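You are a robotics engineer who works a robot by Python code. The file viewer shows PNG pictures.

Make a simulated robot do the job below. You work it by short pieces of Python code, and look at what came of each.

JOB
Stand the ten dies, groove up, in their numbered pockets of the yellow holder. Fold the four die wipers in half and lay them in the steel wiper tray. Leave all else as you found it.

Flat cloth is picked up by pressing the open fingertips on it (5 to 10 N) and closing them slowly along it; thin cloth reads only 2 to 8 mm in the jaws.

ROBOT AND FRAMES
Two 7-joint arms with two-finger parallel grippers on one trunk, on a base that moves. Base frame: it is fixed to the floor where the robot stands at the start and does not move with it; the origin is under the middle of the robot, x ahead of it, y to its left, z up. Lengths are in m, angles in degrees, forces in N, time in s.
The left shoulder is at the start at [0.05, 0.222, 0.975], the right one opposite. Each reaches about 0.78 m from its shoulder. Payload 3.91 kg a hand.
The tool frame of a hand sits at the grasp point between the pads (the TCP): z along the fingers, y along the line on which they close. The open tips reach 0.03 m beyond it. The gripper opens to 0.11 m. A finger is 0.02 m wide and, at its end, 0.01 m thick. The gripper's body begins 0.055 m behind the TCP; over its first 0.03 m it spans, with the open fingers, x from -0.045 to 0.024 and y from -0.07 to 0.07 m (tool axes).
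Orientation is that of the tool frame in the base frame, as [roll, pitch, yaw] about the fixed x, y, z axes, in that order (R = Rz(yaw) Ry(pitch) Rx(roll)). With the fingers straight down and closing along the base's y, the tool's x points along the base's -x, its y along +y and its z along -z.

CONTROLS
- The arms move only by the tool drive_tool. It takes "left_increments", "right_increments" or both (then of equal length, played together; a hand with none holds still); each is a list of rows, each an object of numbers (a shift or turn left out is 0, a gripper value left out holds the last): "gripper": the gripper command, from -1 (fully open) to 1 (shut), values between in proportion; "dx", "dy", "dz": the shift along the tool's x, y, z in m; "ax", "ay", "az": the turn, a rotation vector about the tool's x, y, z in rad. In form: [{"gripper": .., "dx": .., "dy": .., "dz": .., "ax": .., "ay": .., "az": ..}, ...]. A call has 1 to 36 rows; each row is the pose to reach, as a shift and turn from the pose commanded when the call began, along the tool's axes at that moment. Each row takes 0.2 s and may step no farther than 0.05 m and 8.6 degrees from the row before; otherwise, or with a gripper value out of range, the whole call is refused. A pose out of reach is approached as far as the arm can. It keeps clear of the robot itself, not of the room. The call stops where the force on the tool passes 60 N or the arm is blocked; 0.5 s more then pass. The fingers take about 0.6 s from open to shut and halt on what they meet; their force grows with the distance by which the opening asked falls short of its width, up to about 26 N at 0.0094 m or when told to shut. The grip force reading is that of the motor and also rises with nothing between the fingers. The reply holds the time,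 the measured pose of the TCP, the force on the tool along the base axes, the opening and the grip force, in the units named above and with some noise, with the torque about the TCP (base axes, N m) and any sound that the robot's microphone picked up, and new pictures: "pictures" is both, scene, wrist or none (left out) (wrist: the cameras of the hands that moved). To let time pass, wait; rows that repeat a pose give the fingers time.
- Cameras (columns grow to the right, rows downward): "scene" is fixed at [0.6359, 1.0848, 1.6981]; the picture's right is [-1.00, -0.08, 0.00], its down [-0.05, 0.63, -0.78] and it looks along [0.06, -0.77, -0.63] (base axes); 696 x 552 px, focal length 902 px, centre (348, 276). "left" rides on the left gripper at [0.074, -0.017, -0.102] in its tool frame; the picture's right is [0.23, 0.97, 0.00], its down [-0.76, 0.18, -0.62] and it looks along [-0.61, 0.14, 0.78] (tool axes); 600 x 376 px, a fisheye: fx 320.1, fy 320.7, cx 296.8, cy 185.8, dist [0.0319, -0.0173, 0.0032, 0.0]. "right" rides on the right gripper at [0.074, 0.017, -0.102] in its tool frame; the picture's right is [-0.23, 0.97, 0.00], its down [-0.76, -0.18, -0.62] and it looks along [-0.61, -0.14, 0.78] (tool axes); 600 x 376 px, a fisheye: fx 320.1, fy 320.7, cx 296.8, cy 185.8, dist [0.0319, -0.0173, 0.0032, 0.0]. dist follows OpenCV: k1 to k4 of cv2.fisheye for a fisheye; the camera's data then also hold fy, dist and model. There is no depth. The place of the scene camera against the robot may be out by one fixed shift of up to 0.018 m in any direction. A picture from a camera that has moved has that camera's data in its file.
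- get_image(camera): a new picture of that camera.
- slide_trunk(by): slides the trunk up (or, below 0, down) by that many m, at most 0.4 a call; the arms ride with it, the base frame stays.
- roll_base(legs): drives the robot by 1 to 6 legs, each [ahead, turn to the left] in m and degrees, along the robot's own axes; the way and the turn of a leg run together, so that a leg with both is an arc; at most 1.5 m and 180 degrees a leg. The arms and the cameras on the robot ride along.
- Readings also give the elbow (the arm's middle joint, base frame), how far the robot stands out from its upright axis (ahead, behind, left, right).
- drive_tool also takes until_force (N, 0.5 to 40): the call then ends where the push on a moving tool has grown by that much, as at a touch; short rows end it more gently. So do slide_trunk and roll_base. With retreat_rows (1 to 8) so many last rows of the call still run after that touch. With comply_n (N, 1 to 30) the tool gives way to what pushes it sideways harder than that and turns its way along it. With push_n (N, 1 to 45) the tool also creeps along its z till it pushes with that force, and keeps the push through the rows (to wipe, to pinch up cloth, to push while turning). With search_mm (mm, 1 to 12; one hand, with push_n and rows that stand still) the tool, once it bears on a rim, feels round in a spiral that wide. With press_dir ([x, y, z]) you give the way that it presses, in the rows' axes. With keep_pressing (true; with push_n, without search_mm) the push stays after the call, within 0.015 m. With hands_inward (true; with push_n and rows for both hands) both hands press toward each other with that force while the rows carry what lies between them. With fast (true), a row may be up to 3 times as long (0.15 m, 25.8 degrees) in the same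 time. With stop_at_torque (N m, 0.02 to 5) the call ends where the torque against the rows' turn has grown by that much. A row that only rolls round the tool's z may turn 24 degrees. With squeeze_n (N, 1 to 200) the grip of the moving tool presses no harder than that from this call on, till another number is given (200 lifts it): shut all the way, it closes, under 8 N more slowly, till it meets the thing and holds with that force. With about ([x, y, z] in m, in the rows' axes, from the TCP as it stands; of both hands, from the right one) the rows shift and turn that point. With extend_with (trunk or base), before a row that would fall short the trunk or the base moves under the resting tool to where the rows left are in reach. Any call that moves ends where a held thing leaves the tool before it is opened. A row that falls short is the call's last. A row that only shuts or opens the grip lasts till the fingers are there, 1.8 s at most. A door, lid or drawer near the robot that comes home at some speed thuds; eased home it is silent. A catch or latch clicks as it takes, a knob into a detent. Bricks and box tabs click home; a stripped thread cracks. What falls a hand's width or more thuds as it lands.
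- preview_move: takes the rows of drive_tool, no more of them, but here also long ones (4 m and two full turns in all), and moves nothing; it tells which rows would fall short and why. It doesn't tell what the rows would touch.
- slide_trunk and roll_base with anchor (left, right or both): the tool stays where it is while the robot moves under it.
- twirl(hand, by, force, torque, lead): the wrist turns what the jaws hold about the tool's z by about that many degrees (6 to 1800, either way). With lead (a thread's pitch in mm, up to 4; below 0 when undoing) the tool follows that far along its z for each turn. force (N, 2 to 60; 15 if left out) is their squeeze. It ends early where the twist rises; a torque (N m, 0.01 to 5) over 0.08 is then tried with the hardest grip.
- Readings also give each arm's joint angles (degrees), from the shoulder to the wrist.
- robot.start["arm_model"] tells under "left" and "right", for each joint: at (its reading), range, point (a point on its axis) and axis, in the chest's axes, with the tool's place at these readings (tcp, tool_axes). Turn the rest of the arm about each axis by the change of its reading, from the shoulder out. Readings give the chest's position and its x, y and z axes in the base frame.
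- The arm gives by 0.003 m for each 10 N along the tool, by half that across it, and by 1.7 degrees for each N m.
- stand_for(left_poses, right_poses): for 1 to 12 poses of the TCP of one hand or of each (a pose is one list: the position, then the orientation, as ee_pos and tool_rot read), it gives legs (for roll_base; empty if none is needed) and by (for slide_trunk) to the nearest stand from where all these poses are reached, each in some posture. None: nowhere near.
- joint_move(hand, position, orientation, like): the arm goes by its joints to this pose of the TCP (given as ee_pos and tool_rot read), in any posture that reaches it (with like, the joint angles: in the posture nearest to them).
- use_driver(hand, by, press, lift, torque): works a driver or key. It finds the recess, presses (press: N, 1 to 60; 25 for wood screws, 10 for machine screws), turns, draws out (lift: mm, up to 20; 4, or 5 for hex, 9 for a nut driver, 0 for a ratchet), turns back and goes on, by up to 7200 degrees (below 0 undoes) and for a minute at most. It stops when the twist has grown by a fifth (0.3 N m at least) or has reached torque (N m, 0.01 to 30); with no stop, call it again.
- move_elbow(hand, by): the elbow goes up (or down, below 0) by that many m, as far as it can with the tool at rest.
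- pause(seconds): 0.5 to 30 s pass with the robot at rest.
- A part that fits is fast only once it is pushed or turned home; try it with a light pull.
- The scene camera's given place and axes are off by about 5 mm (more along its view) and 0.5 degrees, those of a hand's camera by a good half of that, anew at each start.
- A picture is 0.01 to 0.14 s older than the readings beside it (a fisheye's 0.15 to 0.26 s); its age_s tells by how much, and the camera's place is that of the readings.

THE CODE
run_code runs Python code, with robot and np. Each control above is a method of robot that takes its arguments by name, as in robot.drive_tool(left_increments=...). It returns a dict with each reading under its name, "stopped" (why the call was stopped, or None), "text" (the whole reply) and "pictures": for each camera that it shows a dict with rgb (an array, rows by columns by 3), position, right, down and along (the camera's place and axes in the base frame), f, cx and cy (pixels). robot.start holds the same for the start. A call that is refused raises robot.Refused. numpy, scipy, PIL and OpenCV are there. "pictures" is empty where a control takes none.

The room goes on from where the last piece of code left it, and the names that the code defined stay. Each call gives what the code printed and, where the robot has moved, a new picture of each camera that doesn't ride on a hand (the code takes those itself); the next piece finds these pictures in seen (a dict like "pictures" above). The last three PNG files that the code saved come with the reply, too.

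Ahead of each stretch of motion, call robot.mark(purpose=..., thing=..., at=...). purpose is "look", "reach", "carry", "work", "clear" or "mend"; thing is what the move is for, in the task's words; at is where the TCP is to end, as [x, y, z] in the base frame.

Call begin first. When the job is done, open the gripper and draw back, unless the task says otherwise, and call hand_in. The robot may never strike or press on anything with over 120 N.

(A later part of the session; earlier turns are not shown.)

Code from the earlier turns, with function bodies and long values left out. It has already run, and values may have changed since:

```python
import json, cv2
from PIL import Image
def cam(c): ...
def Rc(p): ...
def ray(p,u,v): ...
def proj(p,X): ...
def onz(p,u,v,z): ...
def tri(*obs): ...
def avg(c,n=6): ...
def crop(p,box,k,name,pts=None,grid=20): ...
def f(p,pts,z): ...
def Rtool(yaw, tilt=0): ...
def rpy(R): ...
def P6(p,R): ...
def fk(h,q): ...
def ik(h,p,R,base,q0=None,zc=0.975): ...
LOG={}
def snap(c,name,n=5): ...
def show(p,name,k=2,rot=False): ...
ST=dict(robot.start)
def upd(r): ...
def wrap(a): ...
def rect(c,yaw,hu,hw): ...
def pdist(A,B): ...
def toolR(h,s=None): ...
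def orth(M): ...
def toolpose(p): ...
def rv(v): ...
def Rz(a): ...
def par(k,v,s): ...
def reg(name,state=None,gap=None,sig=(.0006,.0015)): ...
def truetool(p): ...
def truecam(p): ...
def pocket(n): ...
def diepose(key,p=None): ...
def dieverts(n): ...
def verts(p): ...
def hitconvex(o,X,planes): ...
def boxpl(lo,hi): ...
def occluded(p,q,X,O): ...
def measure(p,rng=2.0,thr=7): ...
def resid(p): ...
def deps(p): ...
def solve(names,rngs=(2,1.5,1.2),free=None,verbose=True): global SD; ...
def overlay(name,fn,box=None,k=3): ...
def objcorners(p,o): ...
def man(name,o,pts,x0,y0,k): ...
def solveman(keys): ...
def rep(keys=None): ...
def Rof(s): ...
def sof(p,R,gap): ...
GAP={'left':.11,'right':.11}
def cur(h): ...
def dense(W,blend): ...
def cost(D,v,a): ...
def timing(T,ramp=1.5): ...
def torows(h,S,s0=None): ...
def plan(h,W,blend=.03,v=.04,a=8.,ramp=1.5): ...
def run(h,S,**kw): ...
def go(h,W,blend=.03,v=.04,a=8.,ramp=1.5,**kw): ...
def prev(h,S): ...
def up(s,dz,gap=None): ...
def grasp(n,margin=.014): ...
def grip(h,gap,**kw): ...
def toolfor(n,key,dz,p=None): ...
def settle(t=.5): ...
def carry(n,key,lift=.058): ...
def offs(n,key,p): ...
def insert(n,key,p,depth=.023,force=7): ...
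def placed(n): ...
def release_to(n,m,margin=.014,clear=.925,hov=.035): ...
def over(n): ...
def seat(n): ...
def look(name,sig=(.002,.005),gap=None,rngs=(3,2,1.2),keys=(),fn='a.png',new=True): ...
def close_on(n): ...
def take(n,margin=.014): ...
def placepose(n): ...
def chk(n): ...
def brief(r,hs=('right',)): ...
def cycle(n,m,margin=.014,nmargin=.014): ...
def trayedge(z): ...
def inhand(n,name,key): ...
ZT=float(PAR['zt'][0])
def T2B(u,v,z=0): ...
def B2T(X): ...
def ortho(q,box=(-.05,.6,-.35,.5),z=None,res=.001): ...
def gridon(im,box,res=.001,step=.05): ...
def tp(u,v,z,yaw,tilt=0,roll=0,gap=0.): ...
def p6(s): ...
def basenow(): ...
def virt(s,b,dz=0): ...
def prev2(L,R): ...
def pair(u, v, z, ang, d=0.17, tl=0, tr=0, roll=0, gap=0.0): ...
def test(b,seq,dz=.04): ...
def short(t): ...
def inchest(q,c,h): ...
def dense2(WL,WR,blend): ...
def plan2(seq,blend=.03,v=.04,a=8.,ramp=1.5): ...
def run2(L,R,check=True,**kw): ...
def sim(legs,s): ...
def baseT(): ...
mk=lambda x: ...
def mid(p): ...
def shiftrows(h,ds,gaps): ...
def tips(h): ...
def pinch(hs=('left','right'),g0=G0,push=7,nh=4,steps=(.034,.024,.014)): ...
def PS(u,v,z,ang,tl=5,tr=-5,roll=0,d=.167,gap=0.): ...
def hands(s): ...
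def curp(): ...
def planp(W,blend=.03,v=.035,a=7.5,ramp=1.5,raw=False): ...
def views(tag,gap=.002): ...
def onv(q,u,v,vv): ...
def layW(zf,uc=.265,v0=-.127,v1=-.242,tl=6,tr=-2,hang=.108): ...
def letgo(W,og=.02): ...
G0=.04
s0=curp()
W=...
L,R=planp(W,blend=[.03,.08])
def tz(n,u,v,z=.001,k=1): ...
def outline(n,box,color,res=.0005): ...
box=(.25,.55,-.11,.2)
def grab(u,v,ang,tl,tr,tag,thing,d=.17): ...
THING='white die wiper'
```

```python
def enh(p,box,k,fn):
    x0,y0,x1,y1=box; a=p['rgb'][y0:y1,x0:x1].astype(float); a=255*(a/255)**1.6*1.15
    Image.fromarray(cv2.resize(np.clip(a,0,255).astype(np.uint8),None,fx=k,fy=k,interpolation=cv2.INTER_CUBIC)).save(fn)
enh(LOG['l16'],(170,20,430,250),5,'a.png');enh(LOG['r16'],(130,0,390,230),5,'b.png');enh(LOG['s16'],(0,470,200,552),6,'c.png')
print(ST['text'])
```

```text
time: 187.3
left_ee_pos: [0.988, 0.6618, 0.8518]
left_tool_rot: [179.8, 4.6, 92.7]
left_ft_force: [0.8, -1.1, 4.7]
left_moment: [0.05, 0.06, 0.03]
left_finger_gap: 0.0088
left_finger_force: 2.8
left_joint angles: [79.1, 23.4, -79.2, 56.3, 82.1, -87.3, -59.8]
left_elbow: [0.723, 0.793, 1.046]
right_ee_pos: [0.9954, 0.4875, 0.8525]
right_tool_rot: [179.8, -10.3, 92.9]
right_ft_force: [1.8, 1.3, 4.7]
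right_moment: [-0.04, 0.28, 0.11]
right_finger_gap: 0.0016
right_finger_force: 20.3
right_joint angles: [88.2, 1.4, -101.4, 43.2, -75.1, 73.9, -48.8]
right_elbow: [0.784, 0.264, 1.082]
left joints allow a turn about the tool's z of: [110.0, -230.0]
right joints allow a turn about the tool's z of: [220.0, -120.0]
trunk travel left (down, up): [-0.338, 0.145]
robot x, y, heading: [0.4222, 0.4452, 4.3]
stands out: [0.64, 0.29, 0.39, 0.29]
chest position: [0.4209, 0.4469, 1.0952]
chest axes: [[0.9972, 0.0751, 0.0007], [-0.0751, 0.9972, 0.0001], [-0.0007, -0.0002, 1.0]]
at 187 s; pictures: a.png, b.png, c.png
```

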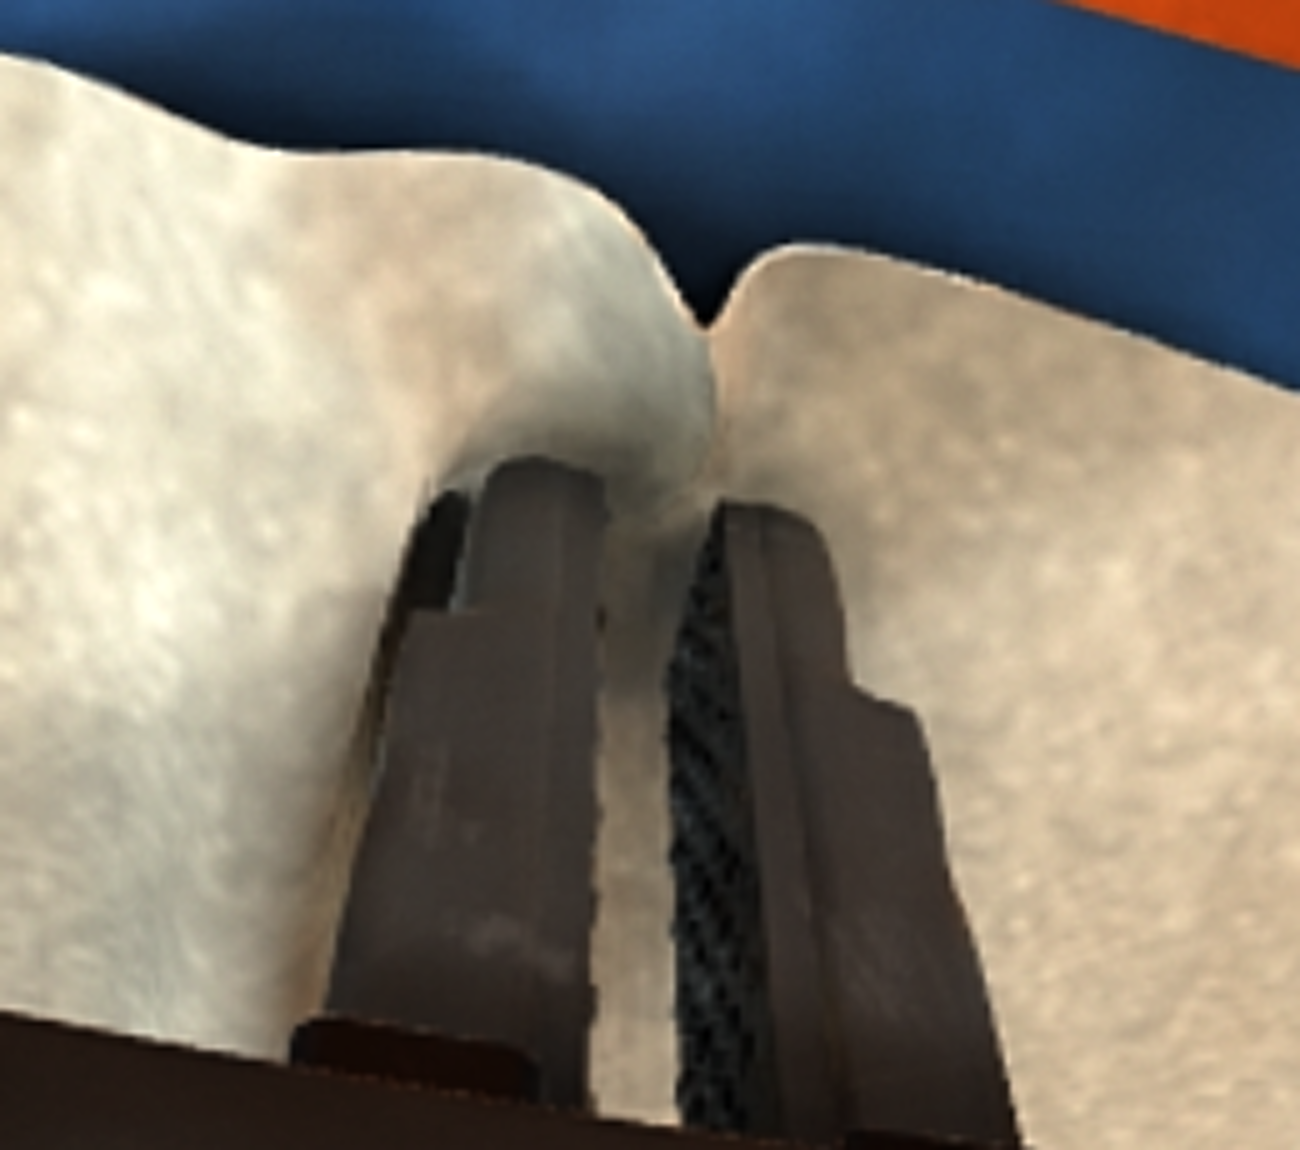

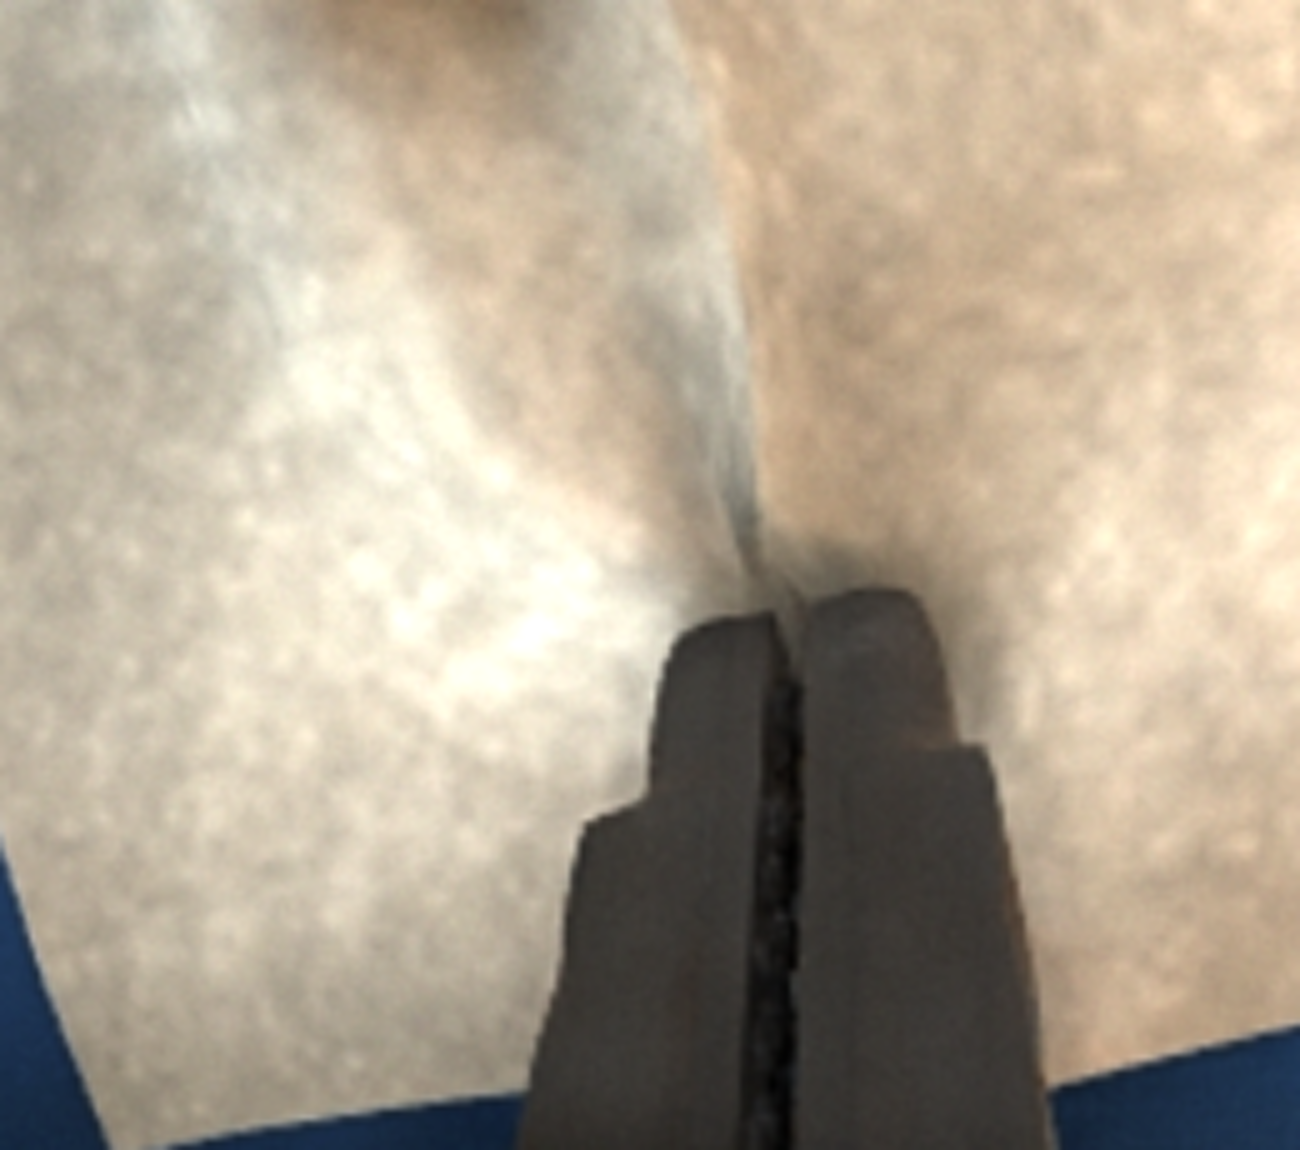

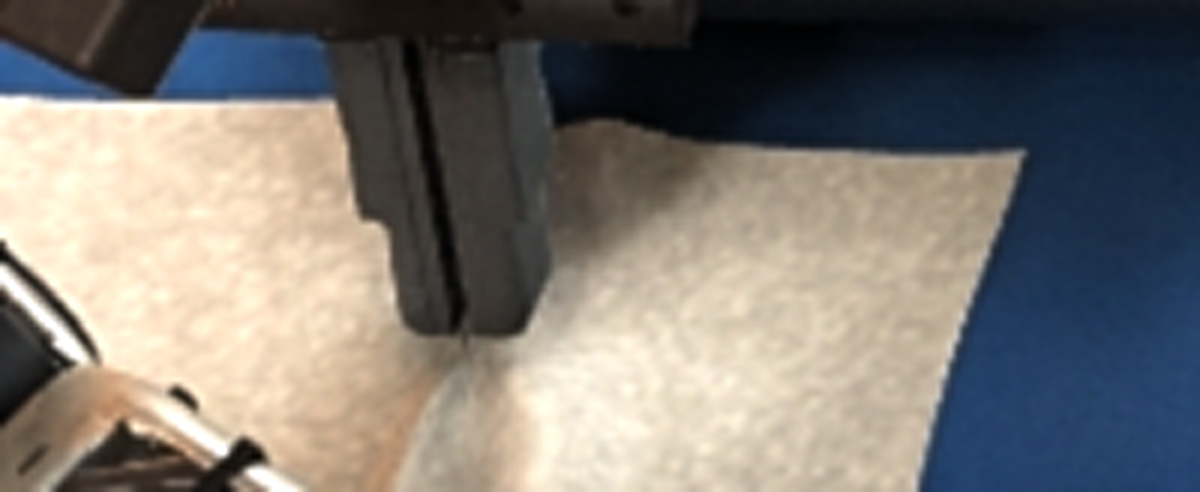

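```python
s0=curp()
def mod(s,**k):
    s=s.copy()
    for n,x in k.items(): s['u v z ang tl tr roll d gap'.split().index(n)]=x
    return s
e=mod(s0,u=.322,z=.004,gap=.02,roll=0)
robot.mark(purpose='mend',thing=THING,at=hands(e)[1][:3].tolist())
run2(*[np.array([up(cur(h),.003,.02),up(cur(h),.004,.02)]) for h in('left','right')],check=False)
L,R=planp([mod(s0,z=.035,gap=.02),mod(e,z=.03),e],blend=.015,v=.025)
run2(L,R)
views('17',gap=.02)
def slide2(du,dv=0,push=6,nh=5,step=.012,hs=('left','right')):
    n=int(np.ceil(np.hypot(du,dv)/step))+1; t=timing(n-1,1)/(n-1)
    kw={h+'_increments':torows(h,shiftrows(h,[(0,0,0)]*nh+[(du*x,dv*x,0) for x in t],[GAP[h]]*(nh+len(t)))) for h in hs}
    r=upd(robot.drive_tool(**kw,push_n=push)); brief(r,hs); return r
robot.mark(purpose='mend',thing=THING,at=hands(mod(e,u=.272))[1][:3].tolist())
slide2(-.05)
views('18',gap=.02);print(tips('left'),tips('right'))
box=(.2,.55,-.11,.21)
Image.fromarray(np.hstack([gridon(ortho(truecam(LOG[n]),box,res=.0007)[0],box,res=.0007) for n in('l17','l18','r18')])).save('c.png')
```

```text
t 188.0 l [  0.9878   0.6624   0.8541 -87.3      4.6      0.2   ] F [1.2, 0.2, 0.9] gap 0.0198 0.0 q [79, 24, -79, 57, 82, -88, -60] cz 1.0952
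t 188.0 r [  0.9954   0.486    0.8549 -87.1     -9.7      0.2   ] F [2.2, -0.1, -0.8] gap 0.0196 0.0 q [89, 2, -102, 44, -75, 74, -48] cz 1.0952
t 189.8 l [  0.9151   0.6573   0.8553 -87.8      4.6      0.2   ] F [1.1, -1.2, 1.6] gap 0.0198 0.1 q [76, 36, -79, 84, 82, -88, -46] cz 1.0964
t 189.8 r [  0.9226   0.4831   0.855  -87.8    -10.6     -0.2   ] F [0.3, -0.6, 0.7] gap 0.0196 0.0 q [92, 13, -103, 74, -79, 69, -29] cz 1.0964
t 192.4 l [  0.8667   0.6532   0.8519 -88.       4.6      0.6   ] F [5.2, 0.2, 6.6] gap 0.0192 0.1 q [74, 43, -78, 98, 81, -88, -38] cz 1.0964
t 192.4 r [  0.8748   0.4815   0.8525 -87.7    -10.8      0.3   ] F [7.4, 0.8, 6.1] gap 0.019 0.0 q [93, 17, -105, 88, -83, 66, -19] cz 1.0964
[0.2766 0.1326 0.0006] [ 0.2732 -0.0315  0.0016]
at 192 s; pictures: scene, a.png, b.png, c.png
```

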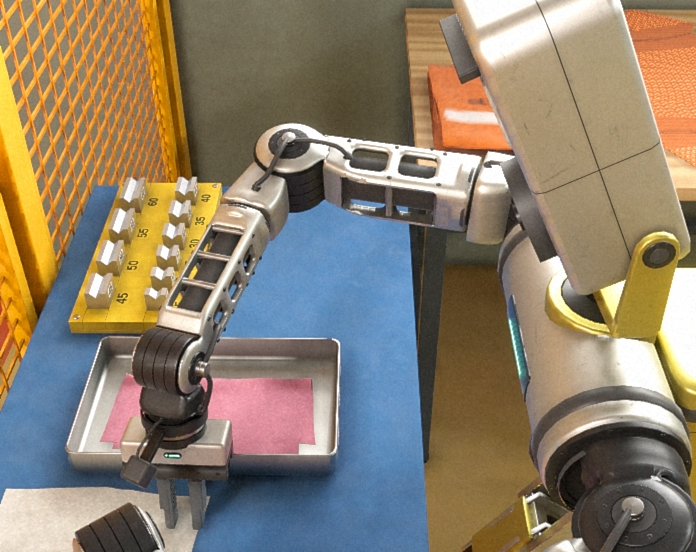

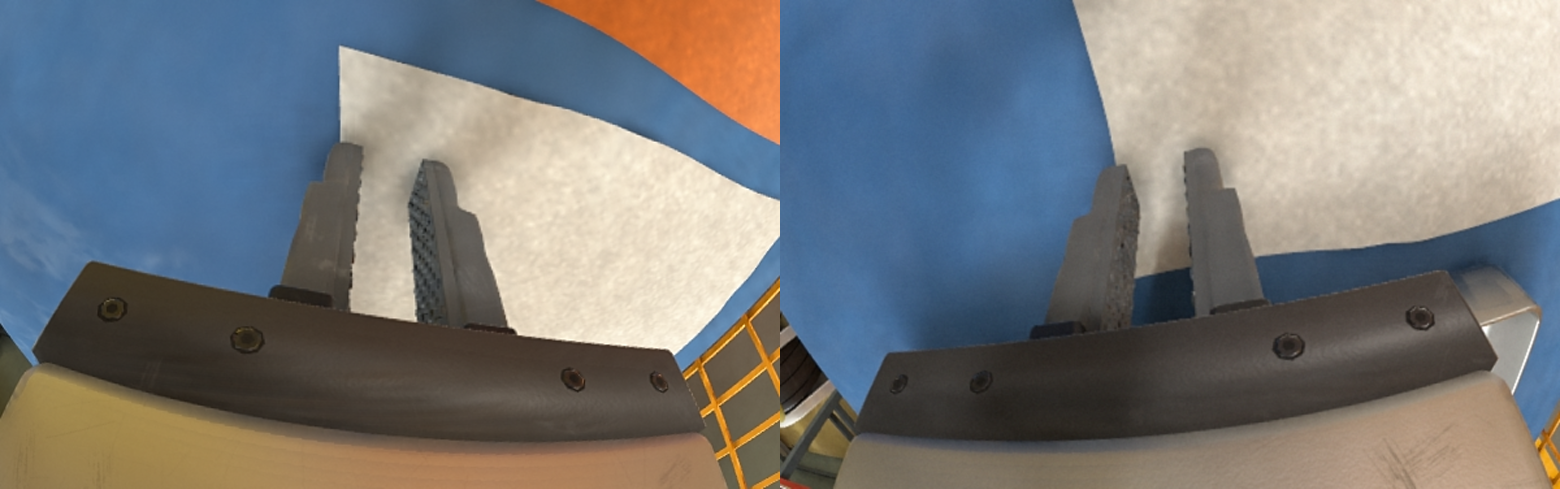

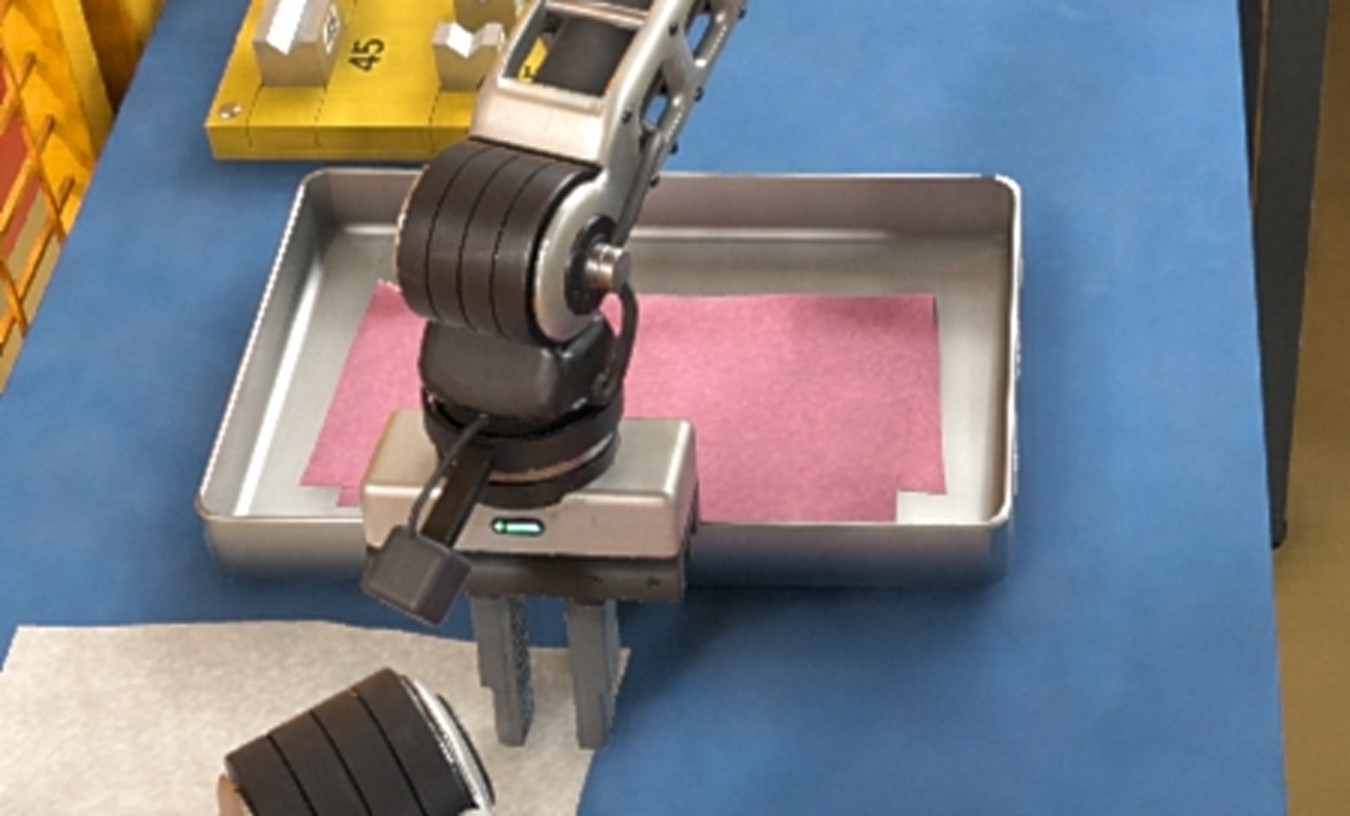

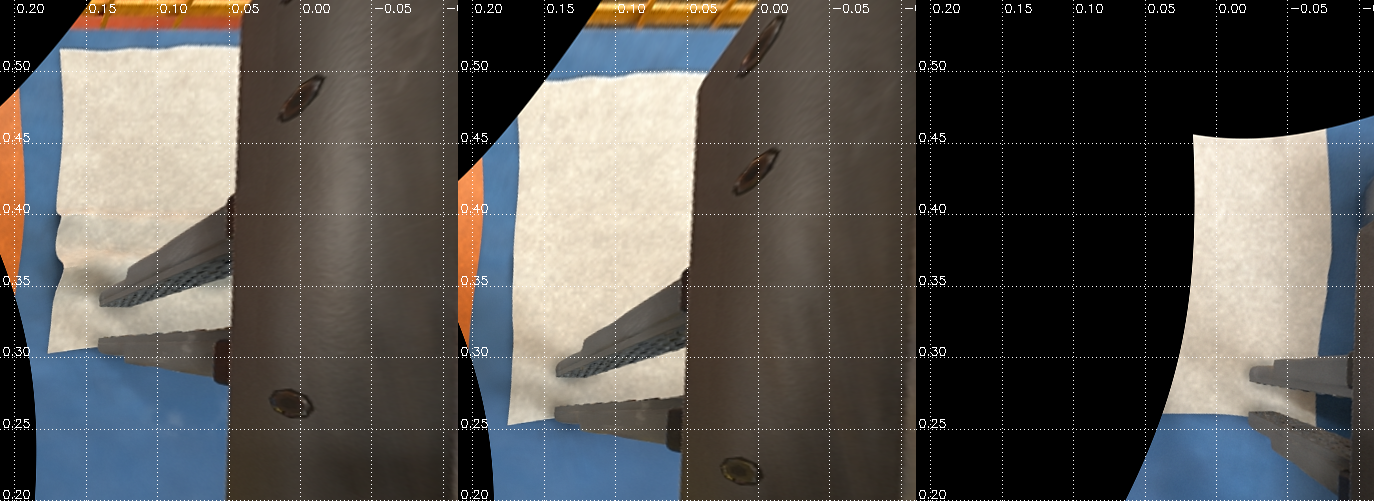

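```python
s0=curp()
hv=PS(.3745,.0487,.035,-91.2,5,-8,d=.17,gap=G0)
robot.mark(purpose='mend',thing=THING,at=hands(mod(hv,z=0))[1][:3].tolist())
L,R=planp([mod(s0,z=.035),hv],blend=.02,v=.025);run2(L,R)
views('19',gap=G0)
def corners(n,box,res=.0005,mask=None):
    im,uv=ortho(truecam(LOG[n]),box,res=res); return im
box=(.22,.53,-.11,.21)
Image.fromarray(np.hstack([gridon(ortho(truecam(LOG[n]),box,res=.0006)[0],box,res=.0006) for n in('l19','r19','s19')])).save('c.png')
print(tz('s18',630/3-.5,649/3+279.5),tz('s18',17/3-.5,627/3+279.5),tz('l18',339,45,k=1.3))
```

```text
t 194.2 l [  0.9644   0.6616   0.8833 -87.1      5.1     -0.5   ] F [0.6, -0.5, 1.0] gap 0.0388 0.0 q [80, 28, -76, 67, 82, -92, -54] cz 1.0963
t 194.2 r [  0.9718   0.4846   0.8818 -87.5     -7.8     -0.4   ] F [0.5, 1.3, -1.1] gap 0.0388 0.1 q [92, 6, -101, 55, -77, 77, -41] cz 1.0963
[ 0.2505 -0.0697] [ 0.4915 -0.0767] [0.2527 0.1758]
at 194 s; pictures: scene, a.png, b.png, c.png
```

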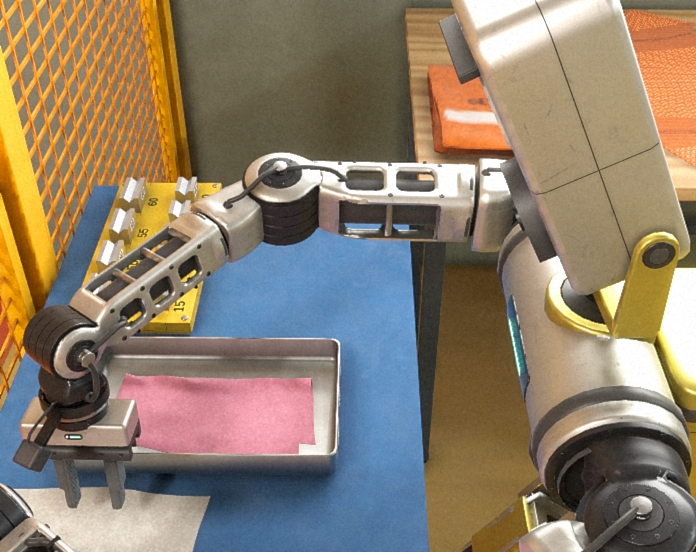

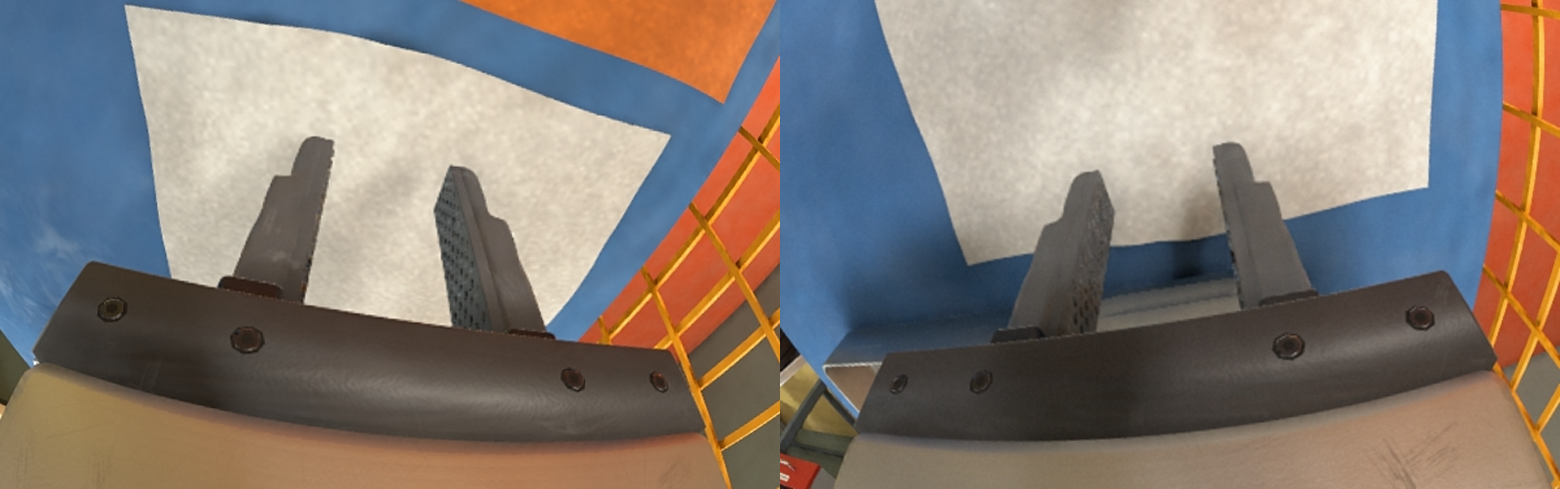

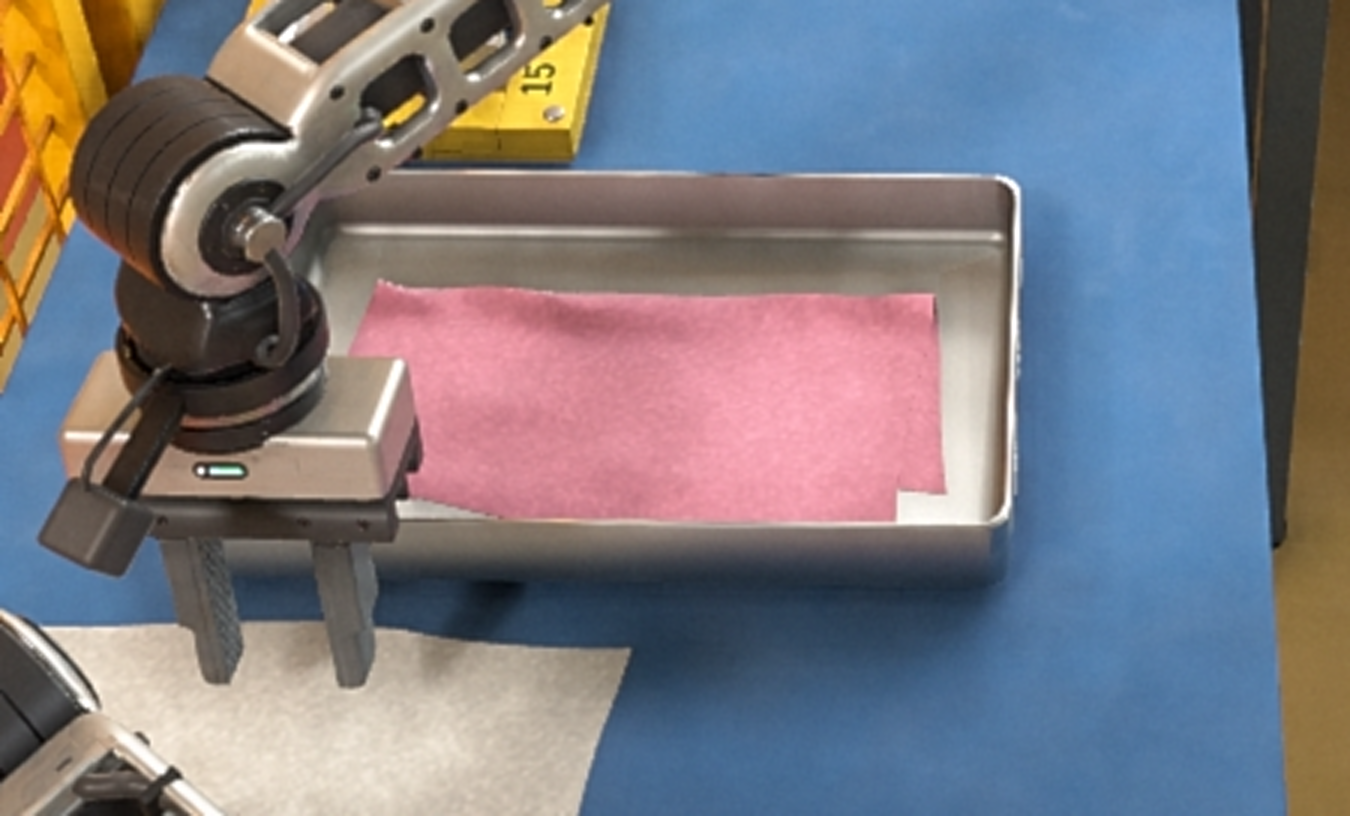

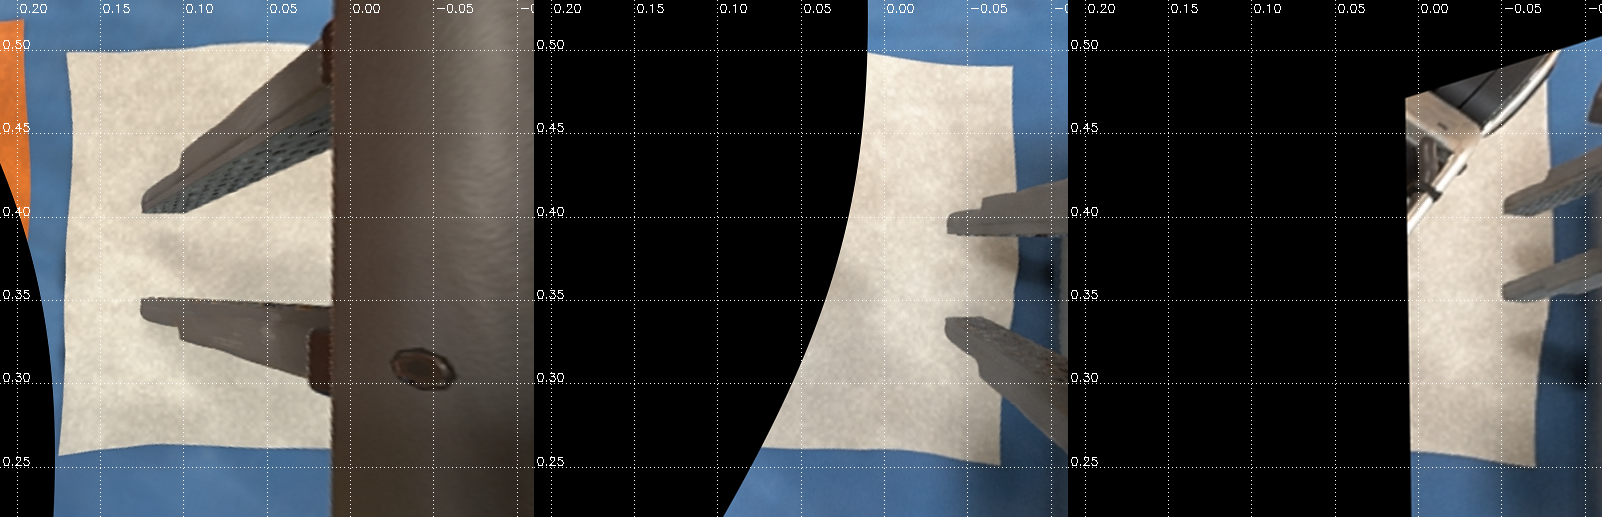

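```python
def press(u,v,ang,tl,tr,thing,purpose='reach',d=.17,push=6.5,nh=6):
    pp=PS(u,v,.003,ang,tl,tr,d=d,gap=G0); hv=mod(pp,z=.03)
    robot.mark(purpose=purpose,thing=thing,at=hands(pp)[1][:3].tolist())
    L,R=planp([hv,pp] if curp()[2]>.045 else [pp],blend=.02,v=.03)
    r=run2(L,R)
    if not r or r['stopped']: return False
    rows=[dict(gripper=float(1-2*G0/.11))]*nh
    r=upd(robot.drive_tool(left_increments=rows,right_increments=rows,push_n=push));brief(r,('left','right'));print(tips('left'),tips('right'));return True
def closerows(gaps,hs=('left','right'),dz=None):
    rows=[dict(gripper=float(1-2*g/.11),dz=float(1e-4*(i+1) if dz is None else dz[i])) for i,g in enumerate(gaps)]
    r=upd(robot.drive_tool(**{h+'_increments':rows for h in hs}))
    for h in hs: GAP[h]=gaps[-1]
    brief(r,hs); return r
def orth2(tag,u,v):
    box=(u-.15,u+.15,v-.16,v+.16)
    Image.fromarray(np.hstack([gridon(ortho(truecam(LOG[c+tag]),box,res=.0005)[0],box,res=.0005) for c in'lr'])).save('c.png')
if press(.374,.0487,-91.2,5,-8,THING,'mend'):
    views('20',gap=G0)
    robot.mark(purpose='work',thing=THING,at=cur('right')[:3].tolist())
    closerows([.035,.03,.025,.02])
    views('21',gap=.02);orth2('21',.374,.0487)
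    print(tz('l20',0,0))
    box=(.224,.524,-.111,.209)
    Image.fromarray(np.hstack([gridon(ortho(truecam(LOG[c+'20']),box,res=.0005)[0],box,res=.0005) for c in'lr'])).save('b.png')
```

```text
t 195.2 l [  0.9661   0.6612   0.8534 -87.6      5.1     -0.    ] F [-0.1, 0.3, 1.5] gap 0.0388 0.1 q [77, 28, -76, 66, 81, -89, -56] cz 1.0964
t 195.2 r [  0.9733   0.4846   0.8532 -87.4     -7.8     -0.    ] F [1.1, 2.5, 0.0] gap 0.0388 0.1 q [89, 5, -102, 54, -78, 74, -41] cz 1.0964
t 196.5 l [  0.9658   0.6611   0.8518 -87.6      5.1      0.1   ] F [-0.5, 0.6, 6.4] gap 0.0388 0.1 q [76, 28, -76, 66, 80, -89, -56] cz 1.0964
t 196.5 r [  0.9747   0.4848   0.8522 -87.4     -7.7      0.1   ] F [0.0, -0.1, 7.2] gap 0.039 0.1 q [89, 4, -102, 52, -78, 74, -42] cz 1.0964
[0.3758 0.1336 0.0005] [ 0.373  -0.0364  0.0011]
t 198.3 l [  0.9656   0.6607   0.8517 -87.5      4.9      0.1   ] F [-2.8, -0.9, 6.9] gap 0.0206 1.4 q [77, 28, -76, 66, 80, -89, -56] cz 1.0964
t 198.3 r [  0.9737   0.4853   0.8522 -87.3     -8.       0.2   ] F [-0.3, 0.0, 7.0] gap 0.0202 1.3 q [89, 5, -102, 53, -78, 74, -42] cz 1.0964
[0.2207 0.1888]
at 198 s; pictures: scene, a.png, c.png, b.png
```

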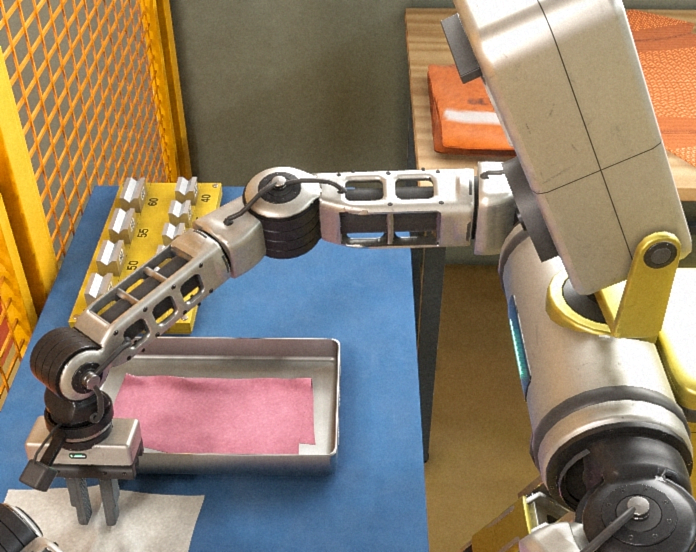

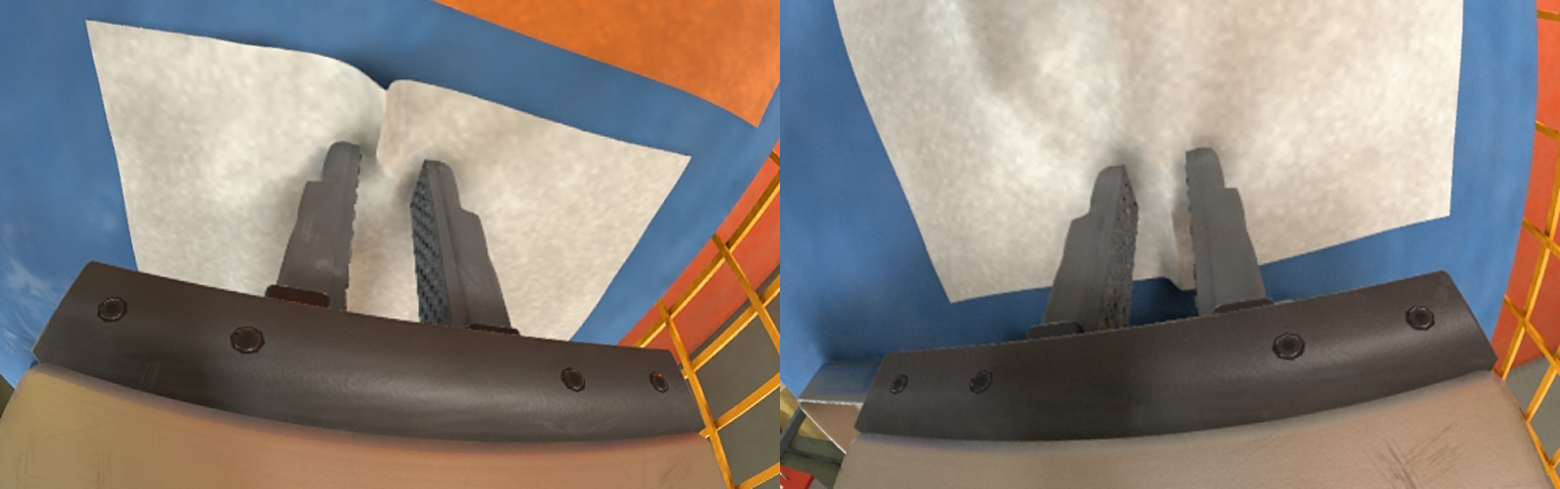

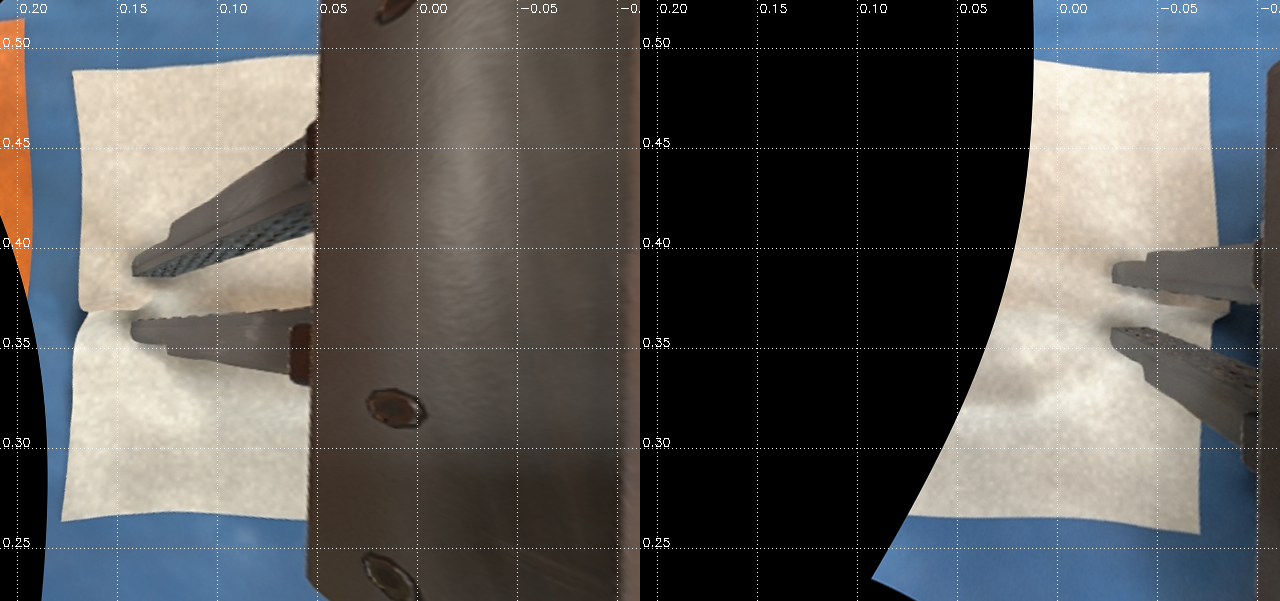

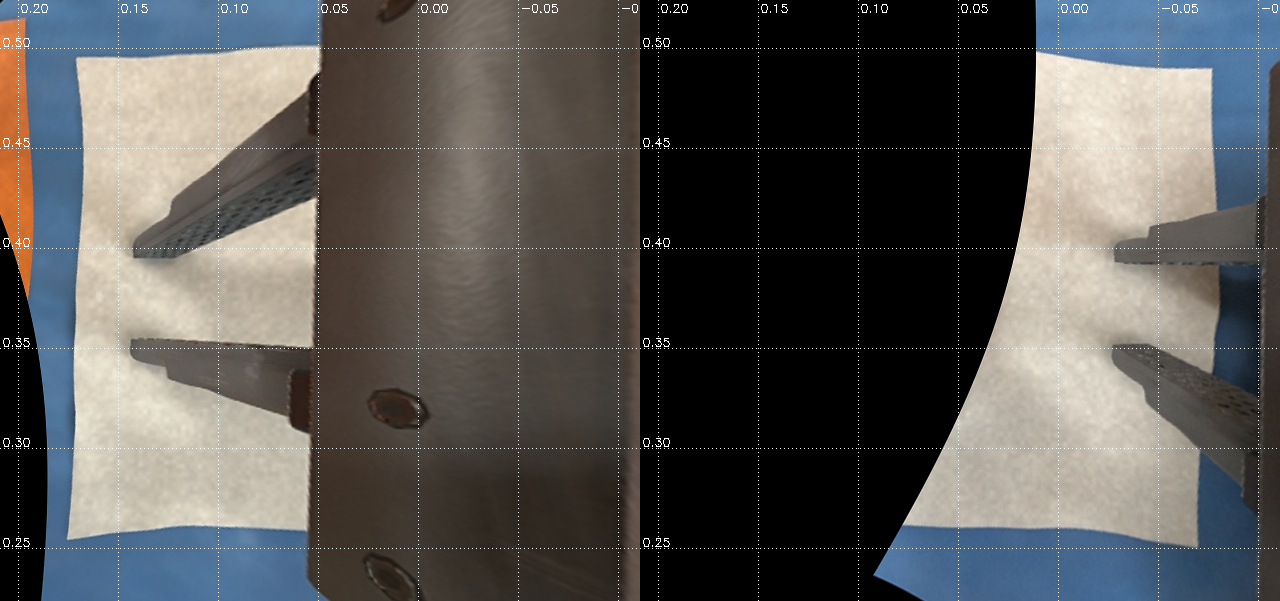

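```python
closerows([.015,0.])
views('22',gap=.002);orth2('22',.374,.0487)
enh(LOG['l22'],(170,20,430,250),4,'b.png')
```

```text
t 203.9 l [  0.9659   0.6601   0.8518 -87.5      4.9      0.3   ] F [-1.0, 0.8, 8.2] gap 0.0056 3.2 q [76, 28, -76, 66, 80, -88, -55] cz 1.0964
t 203.9 r [  0.974    0.4857   0.8525 -87.2     -8.2      0.4   ] F [0.6, 0.0, 6.7] gap 0.007 3.4 q [89, 5, -102, 53, -78, 74, -42] cz 1.0964
at 204 s; pictures: scene, a.png, c.png, b.png
```

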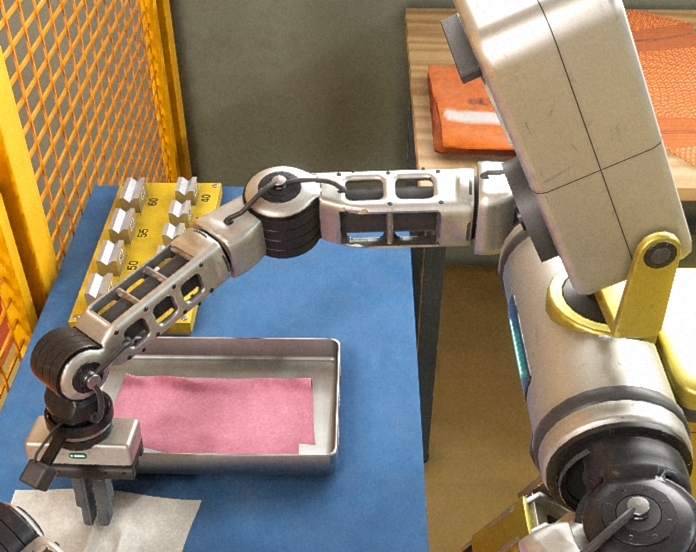

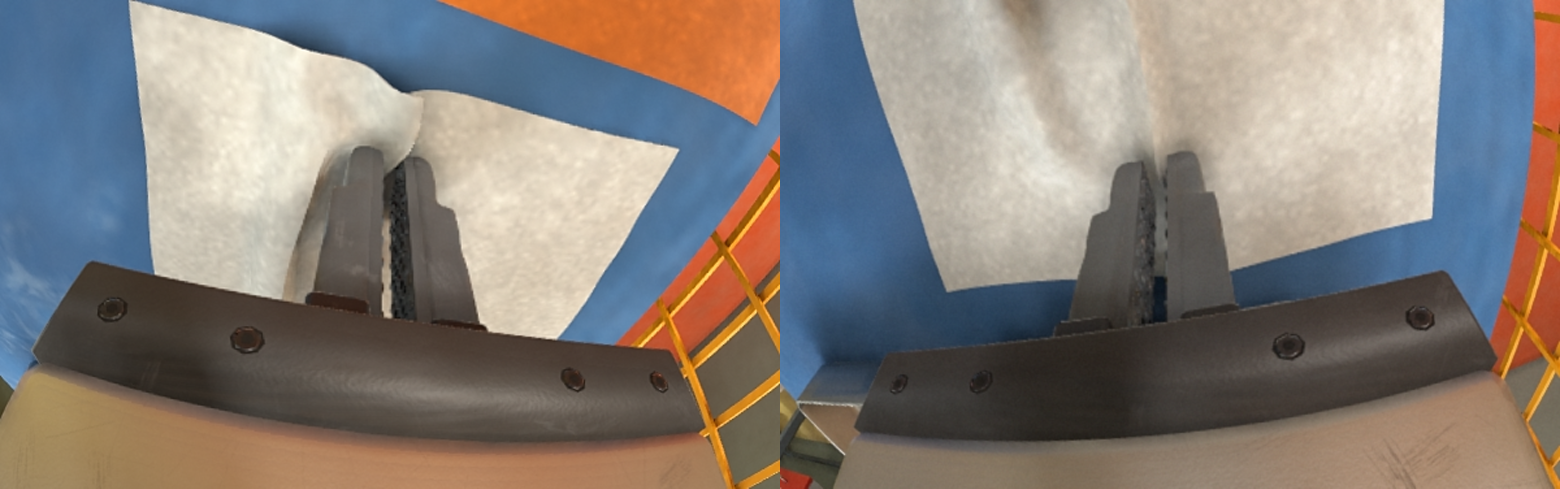

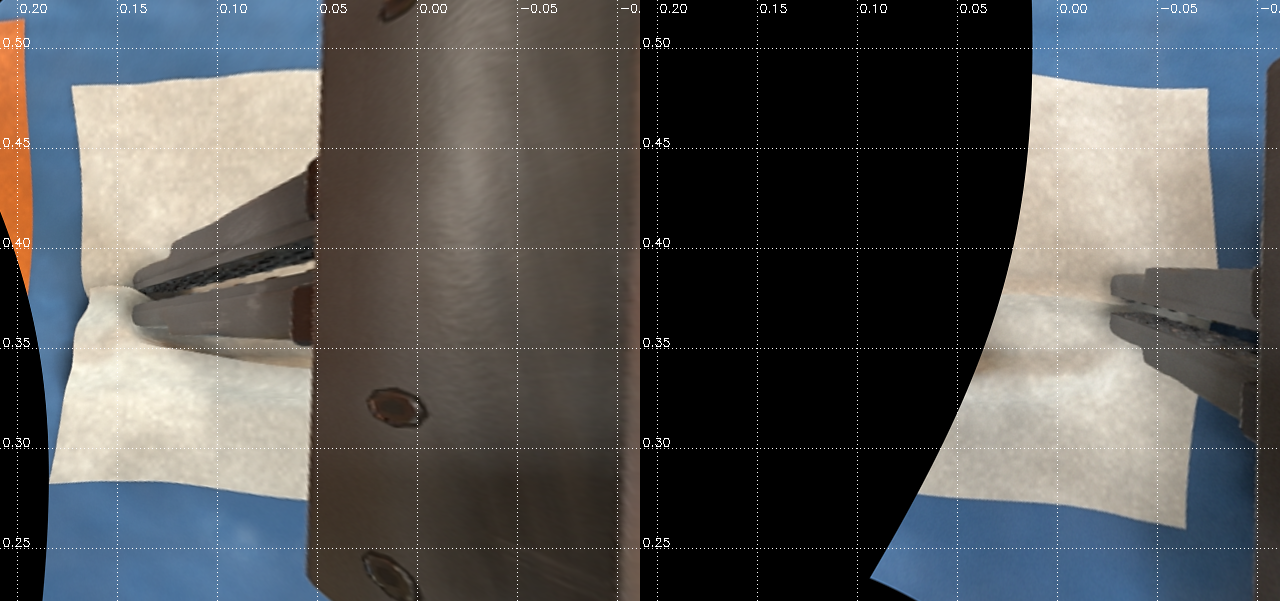

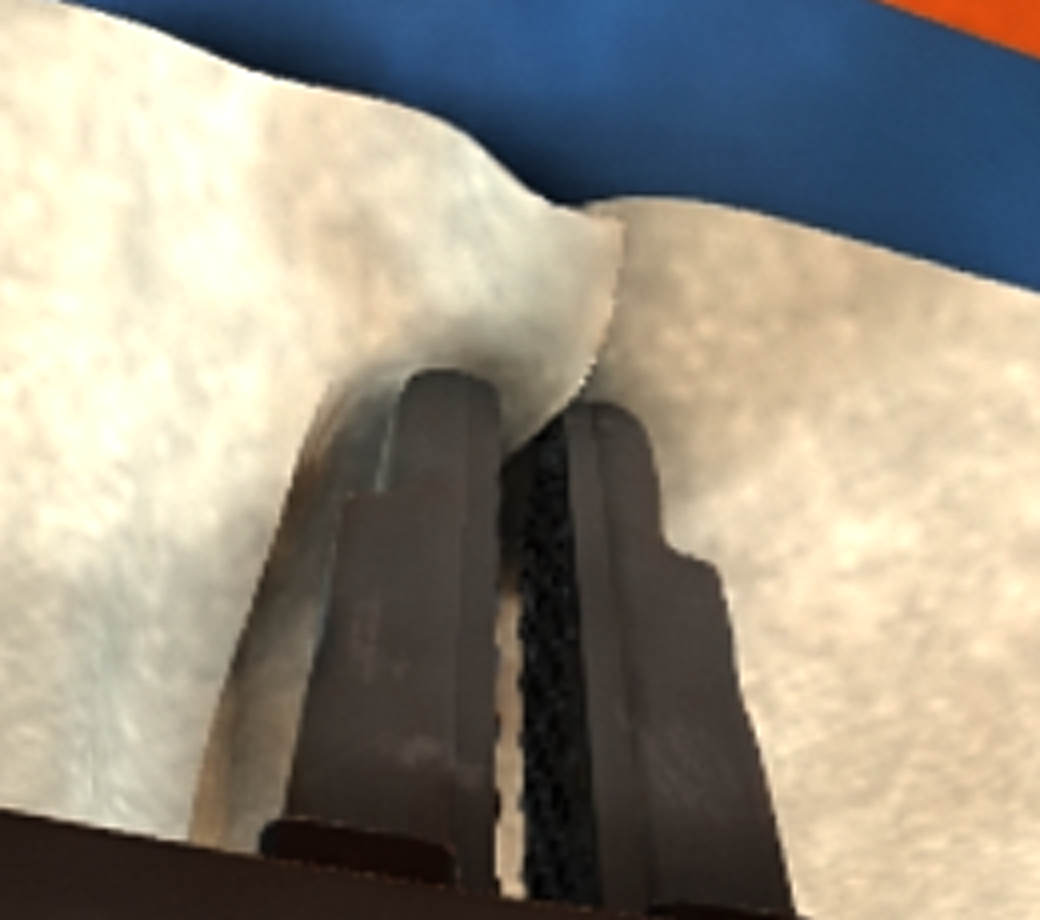

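```python
robot.mark(purpose='work',thing=THING,at=cur('right')[:3].tolist())
run2(*[np.array([up(cur(h),.0032,0.)]) for h in('left','right')],check=False,squeeze_n=20)
views('23',gap=.002);orth2('23',.374,.0487);print(tips('left'),tips('right'))
enh(LOG['l23'],(170,20,430,250),4,'b.png')
```

```text
t 204.6 l [  0.966   0.66    0.852 -87.5     5.     -0.1  ] F [-0.7, 1.2, 2.0] gap 0.0018 18.1 q [77, 28, -76, 65, 80, -89, -56] cz 1.0963
t 204.6 r [  0.9745   0.4855   0.8531 -87.3     -8.2      0.1   ] F [1.4, 1.2, 3.0] gap 0.0018 25.7 q [89, 5, -102, 53, -78, 74, -42] cz 1.0963
[0.3758 0.1325 0.0007] [ 0.3728 -0.0355  0.002 ]
at 205 s; pictures: scene, a.png, c.png, b.png
```

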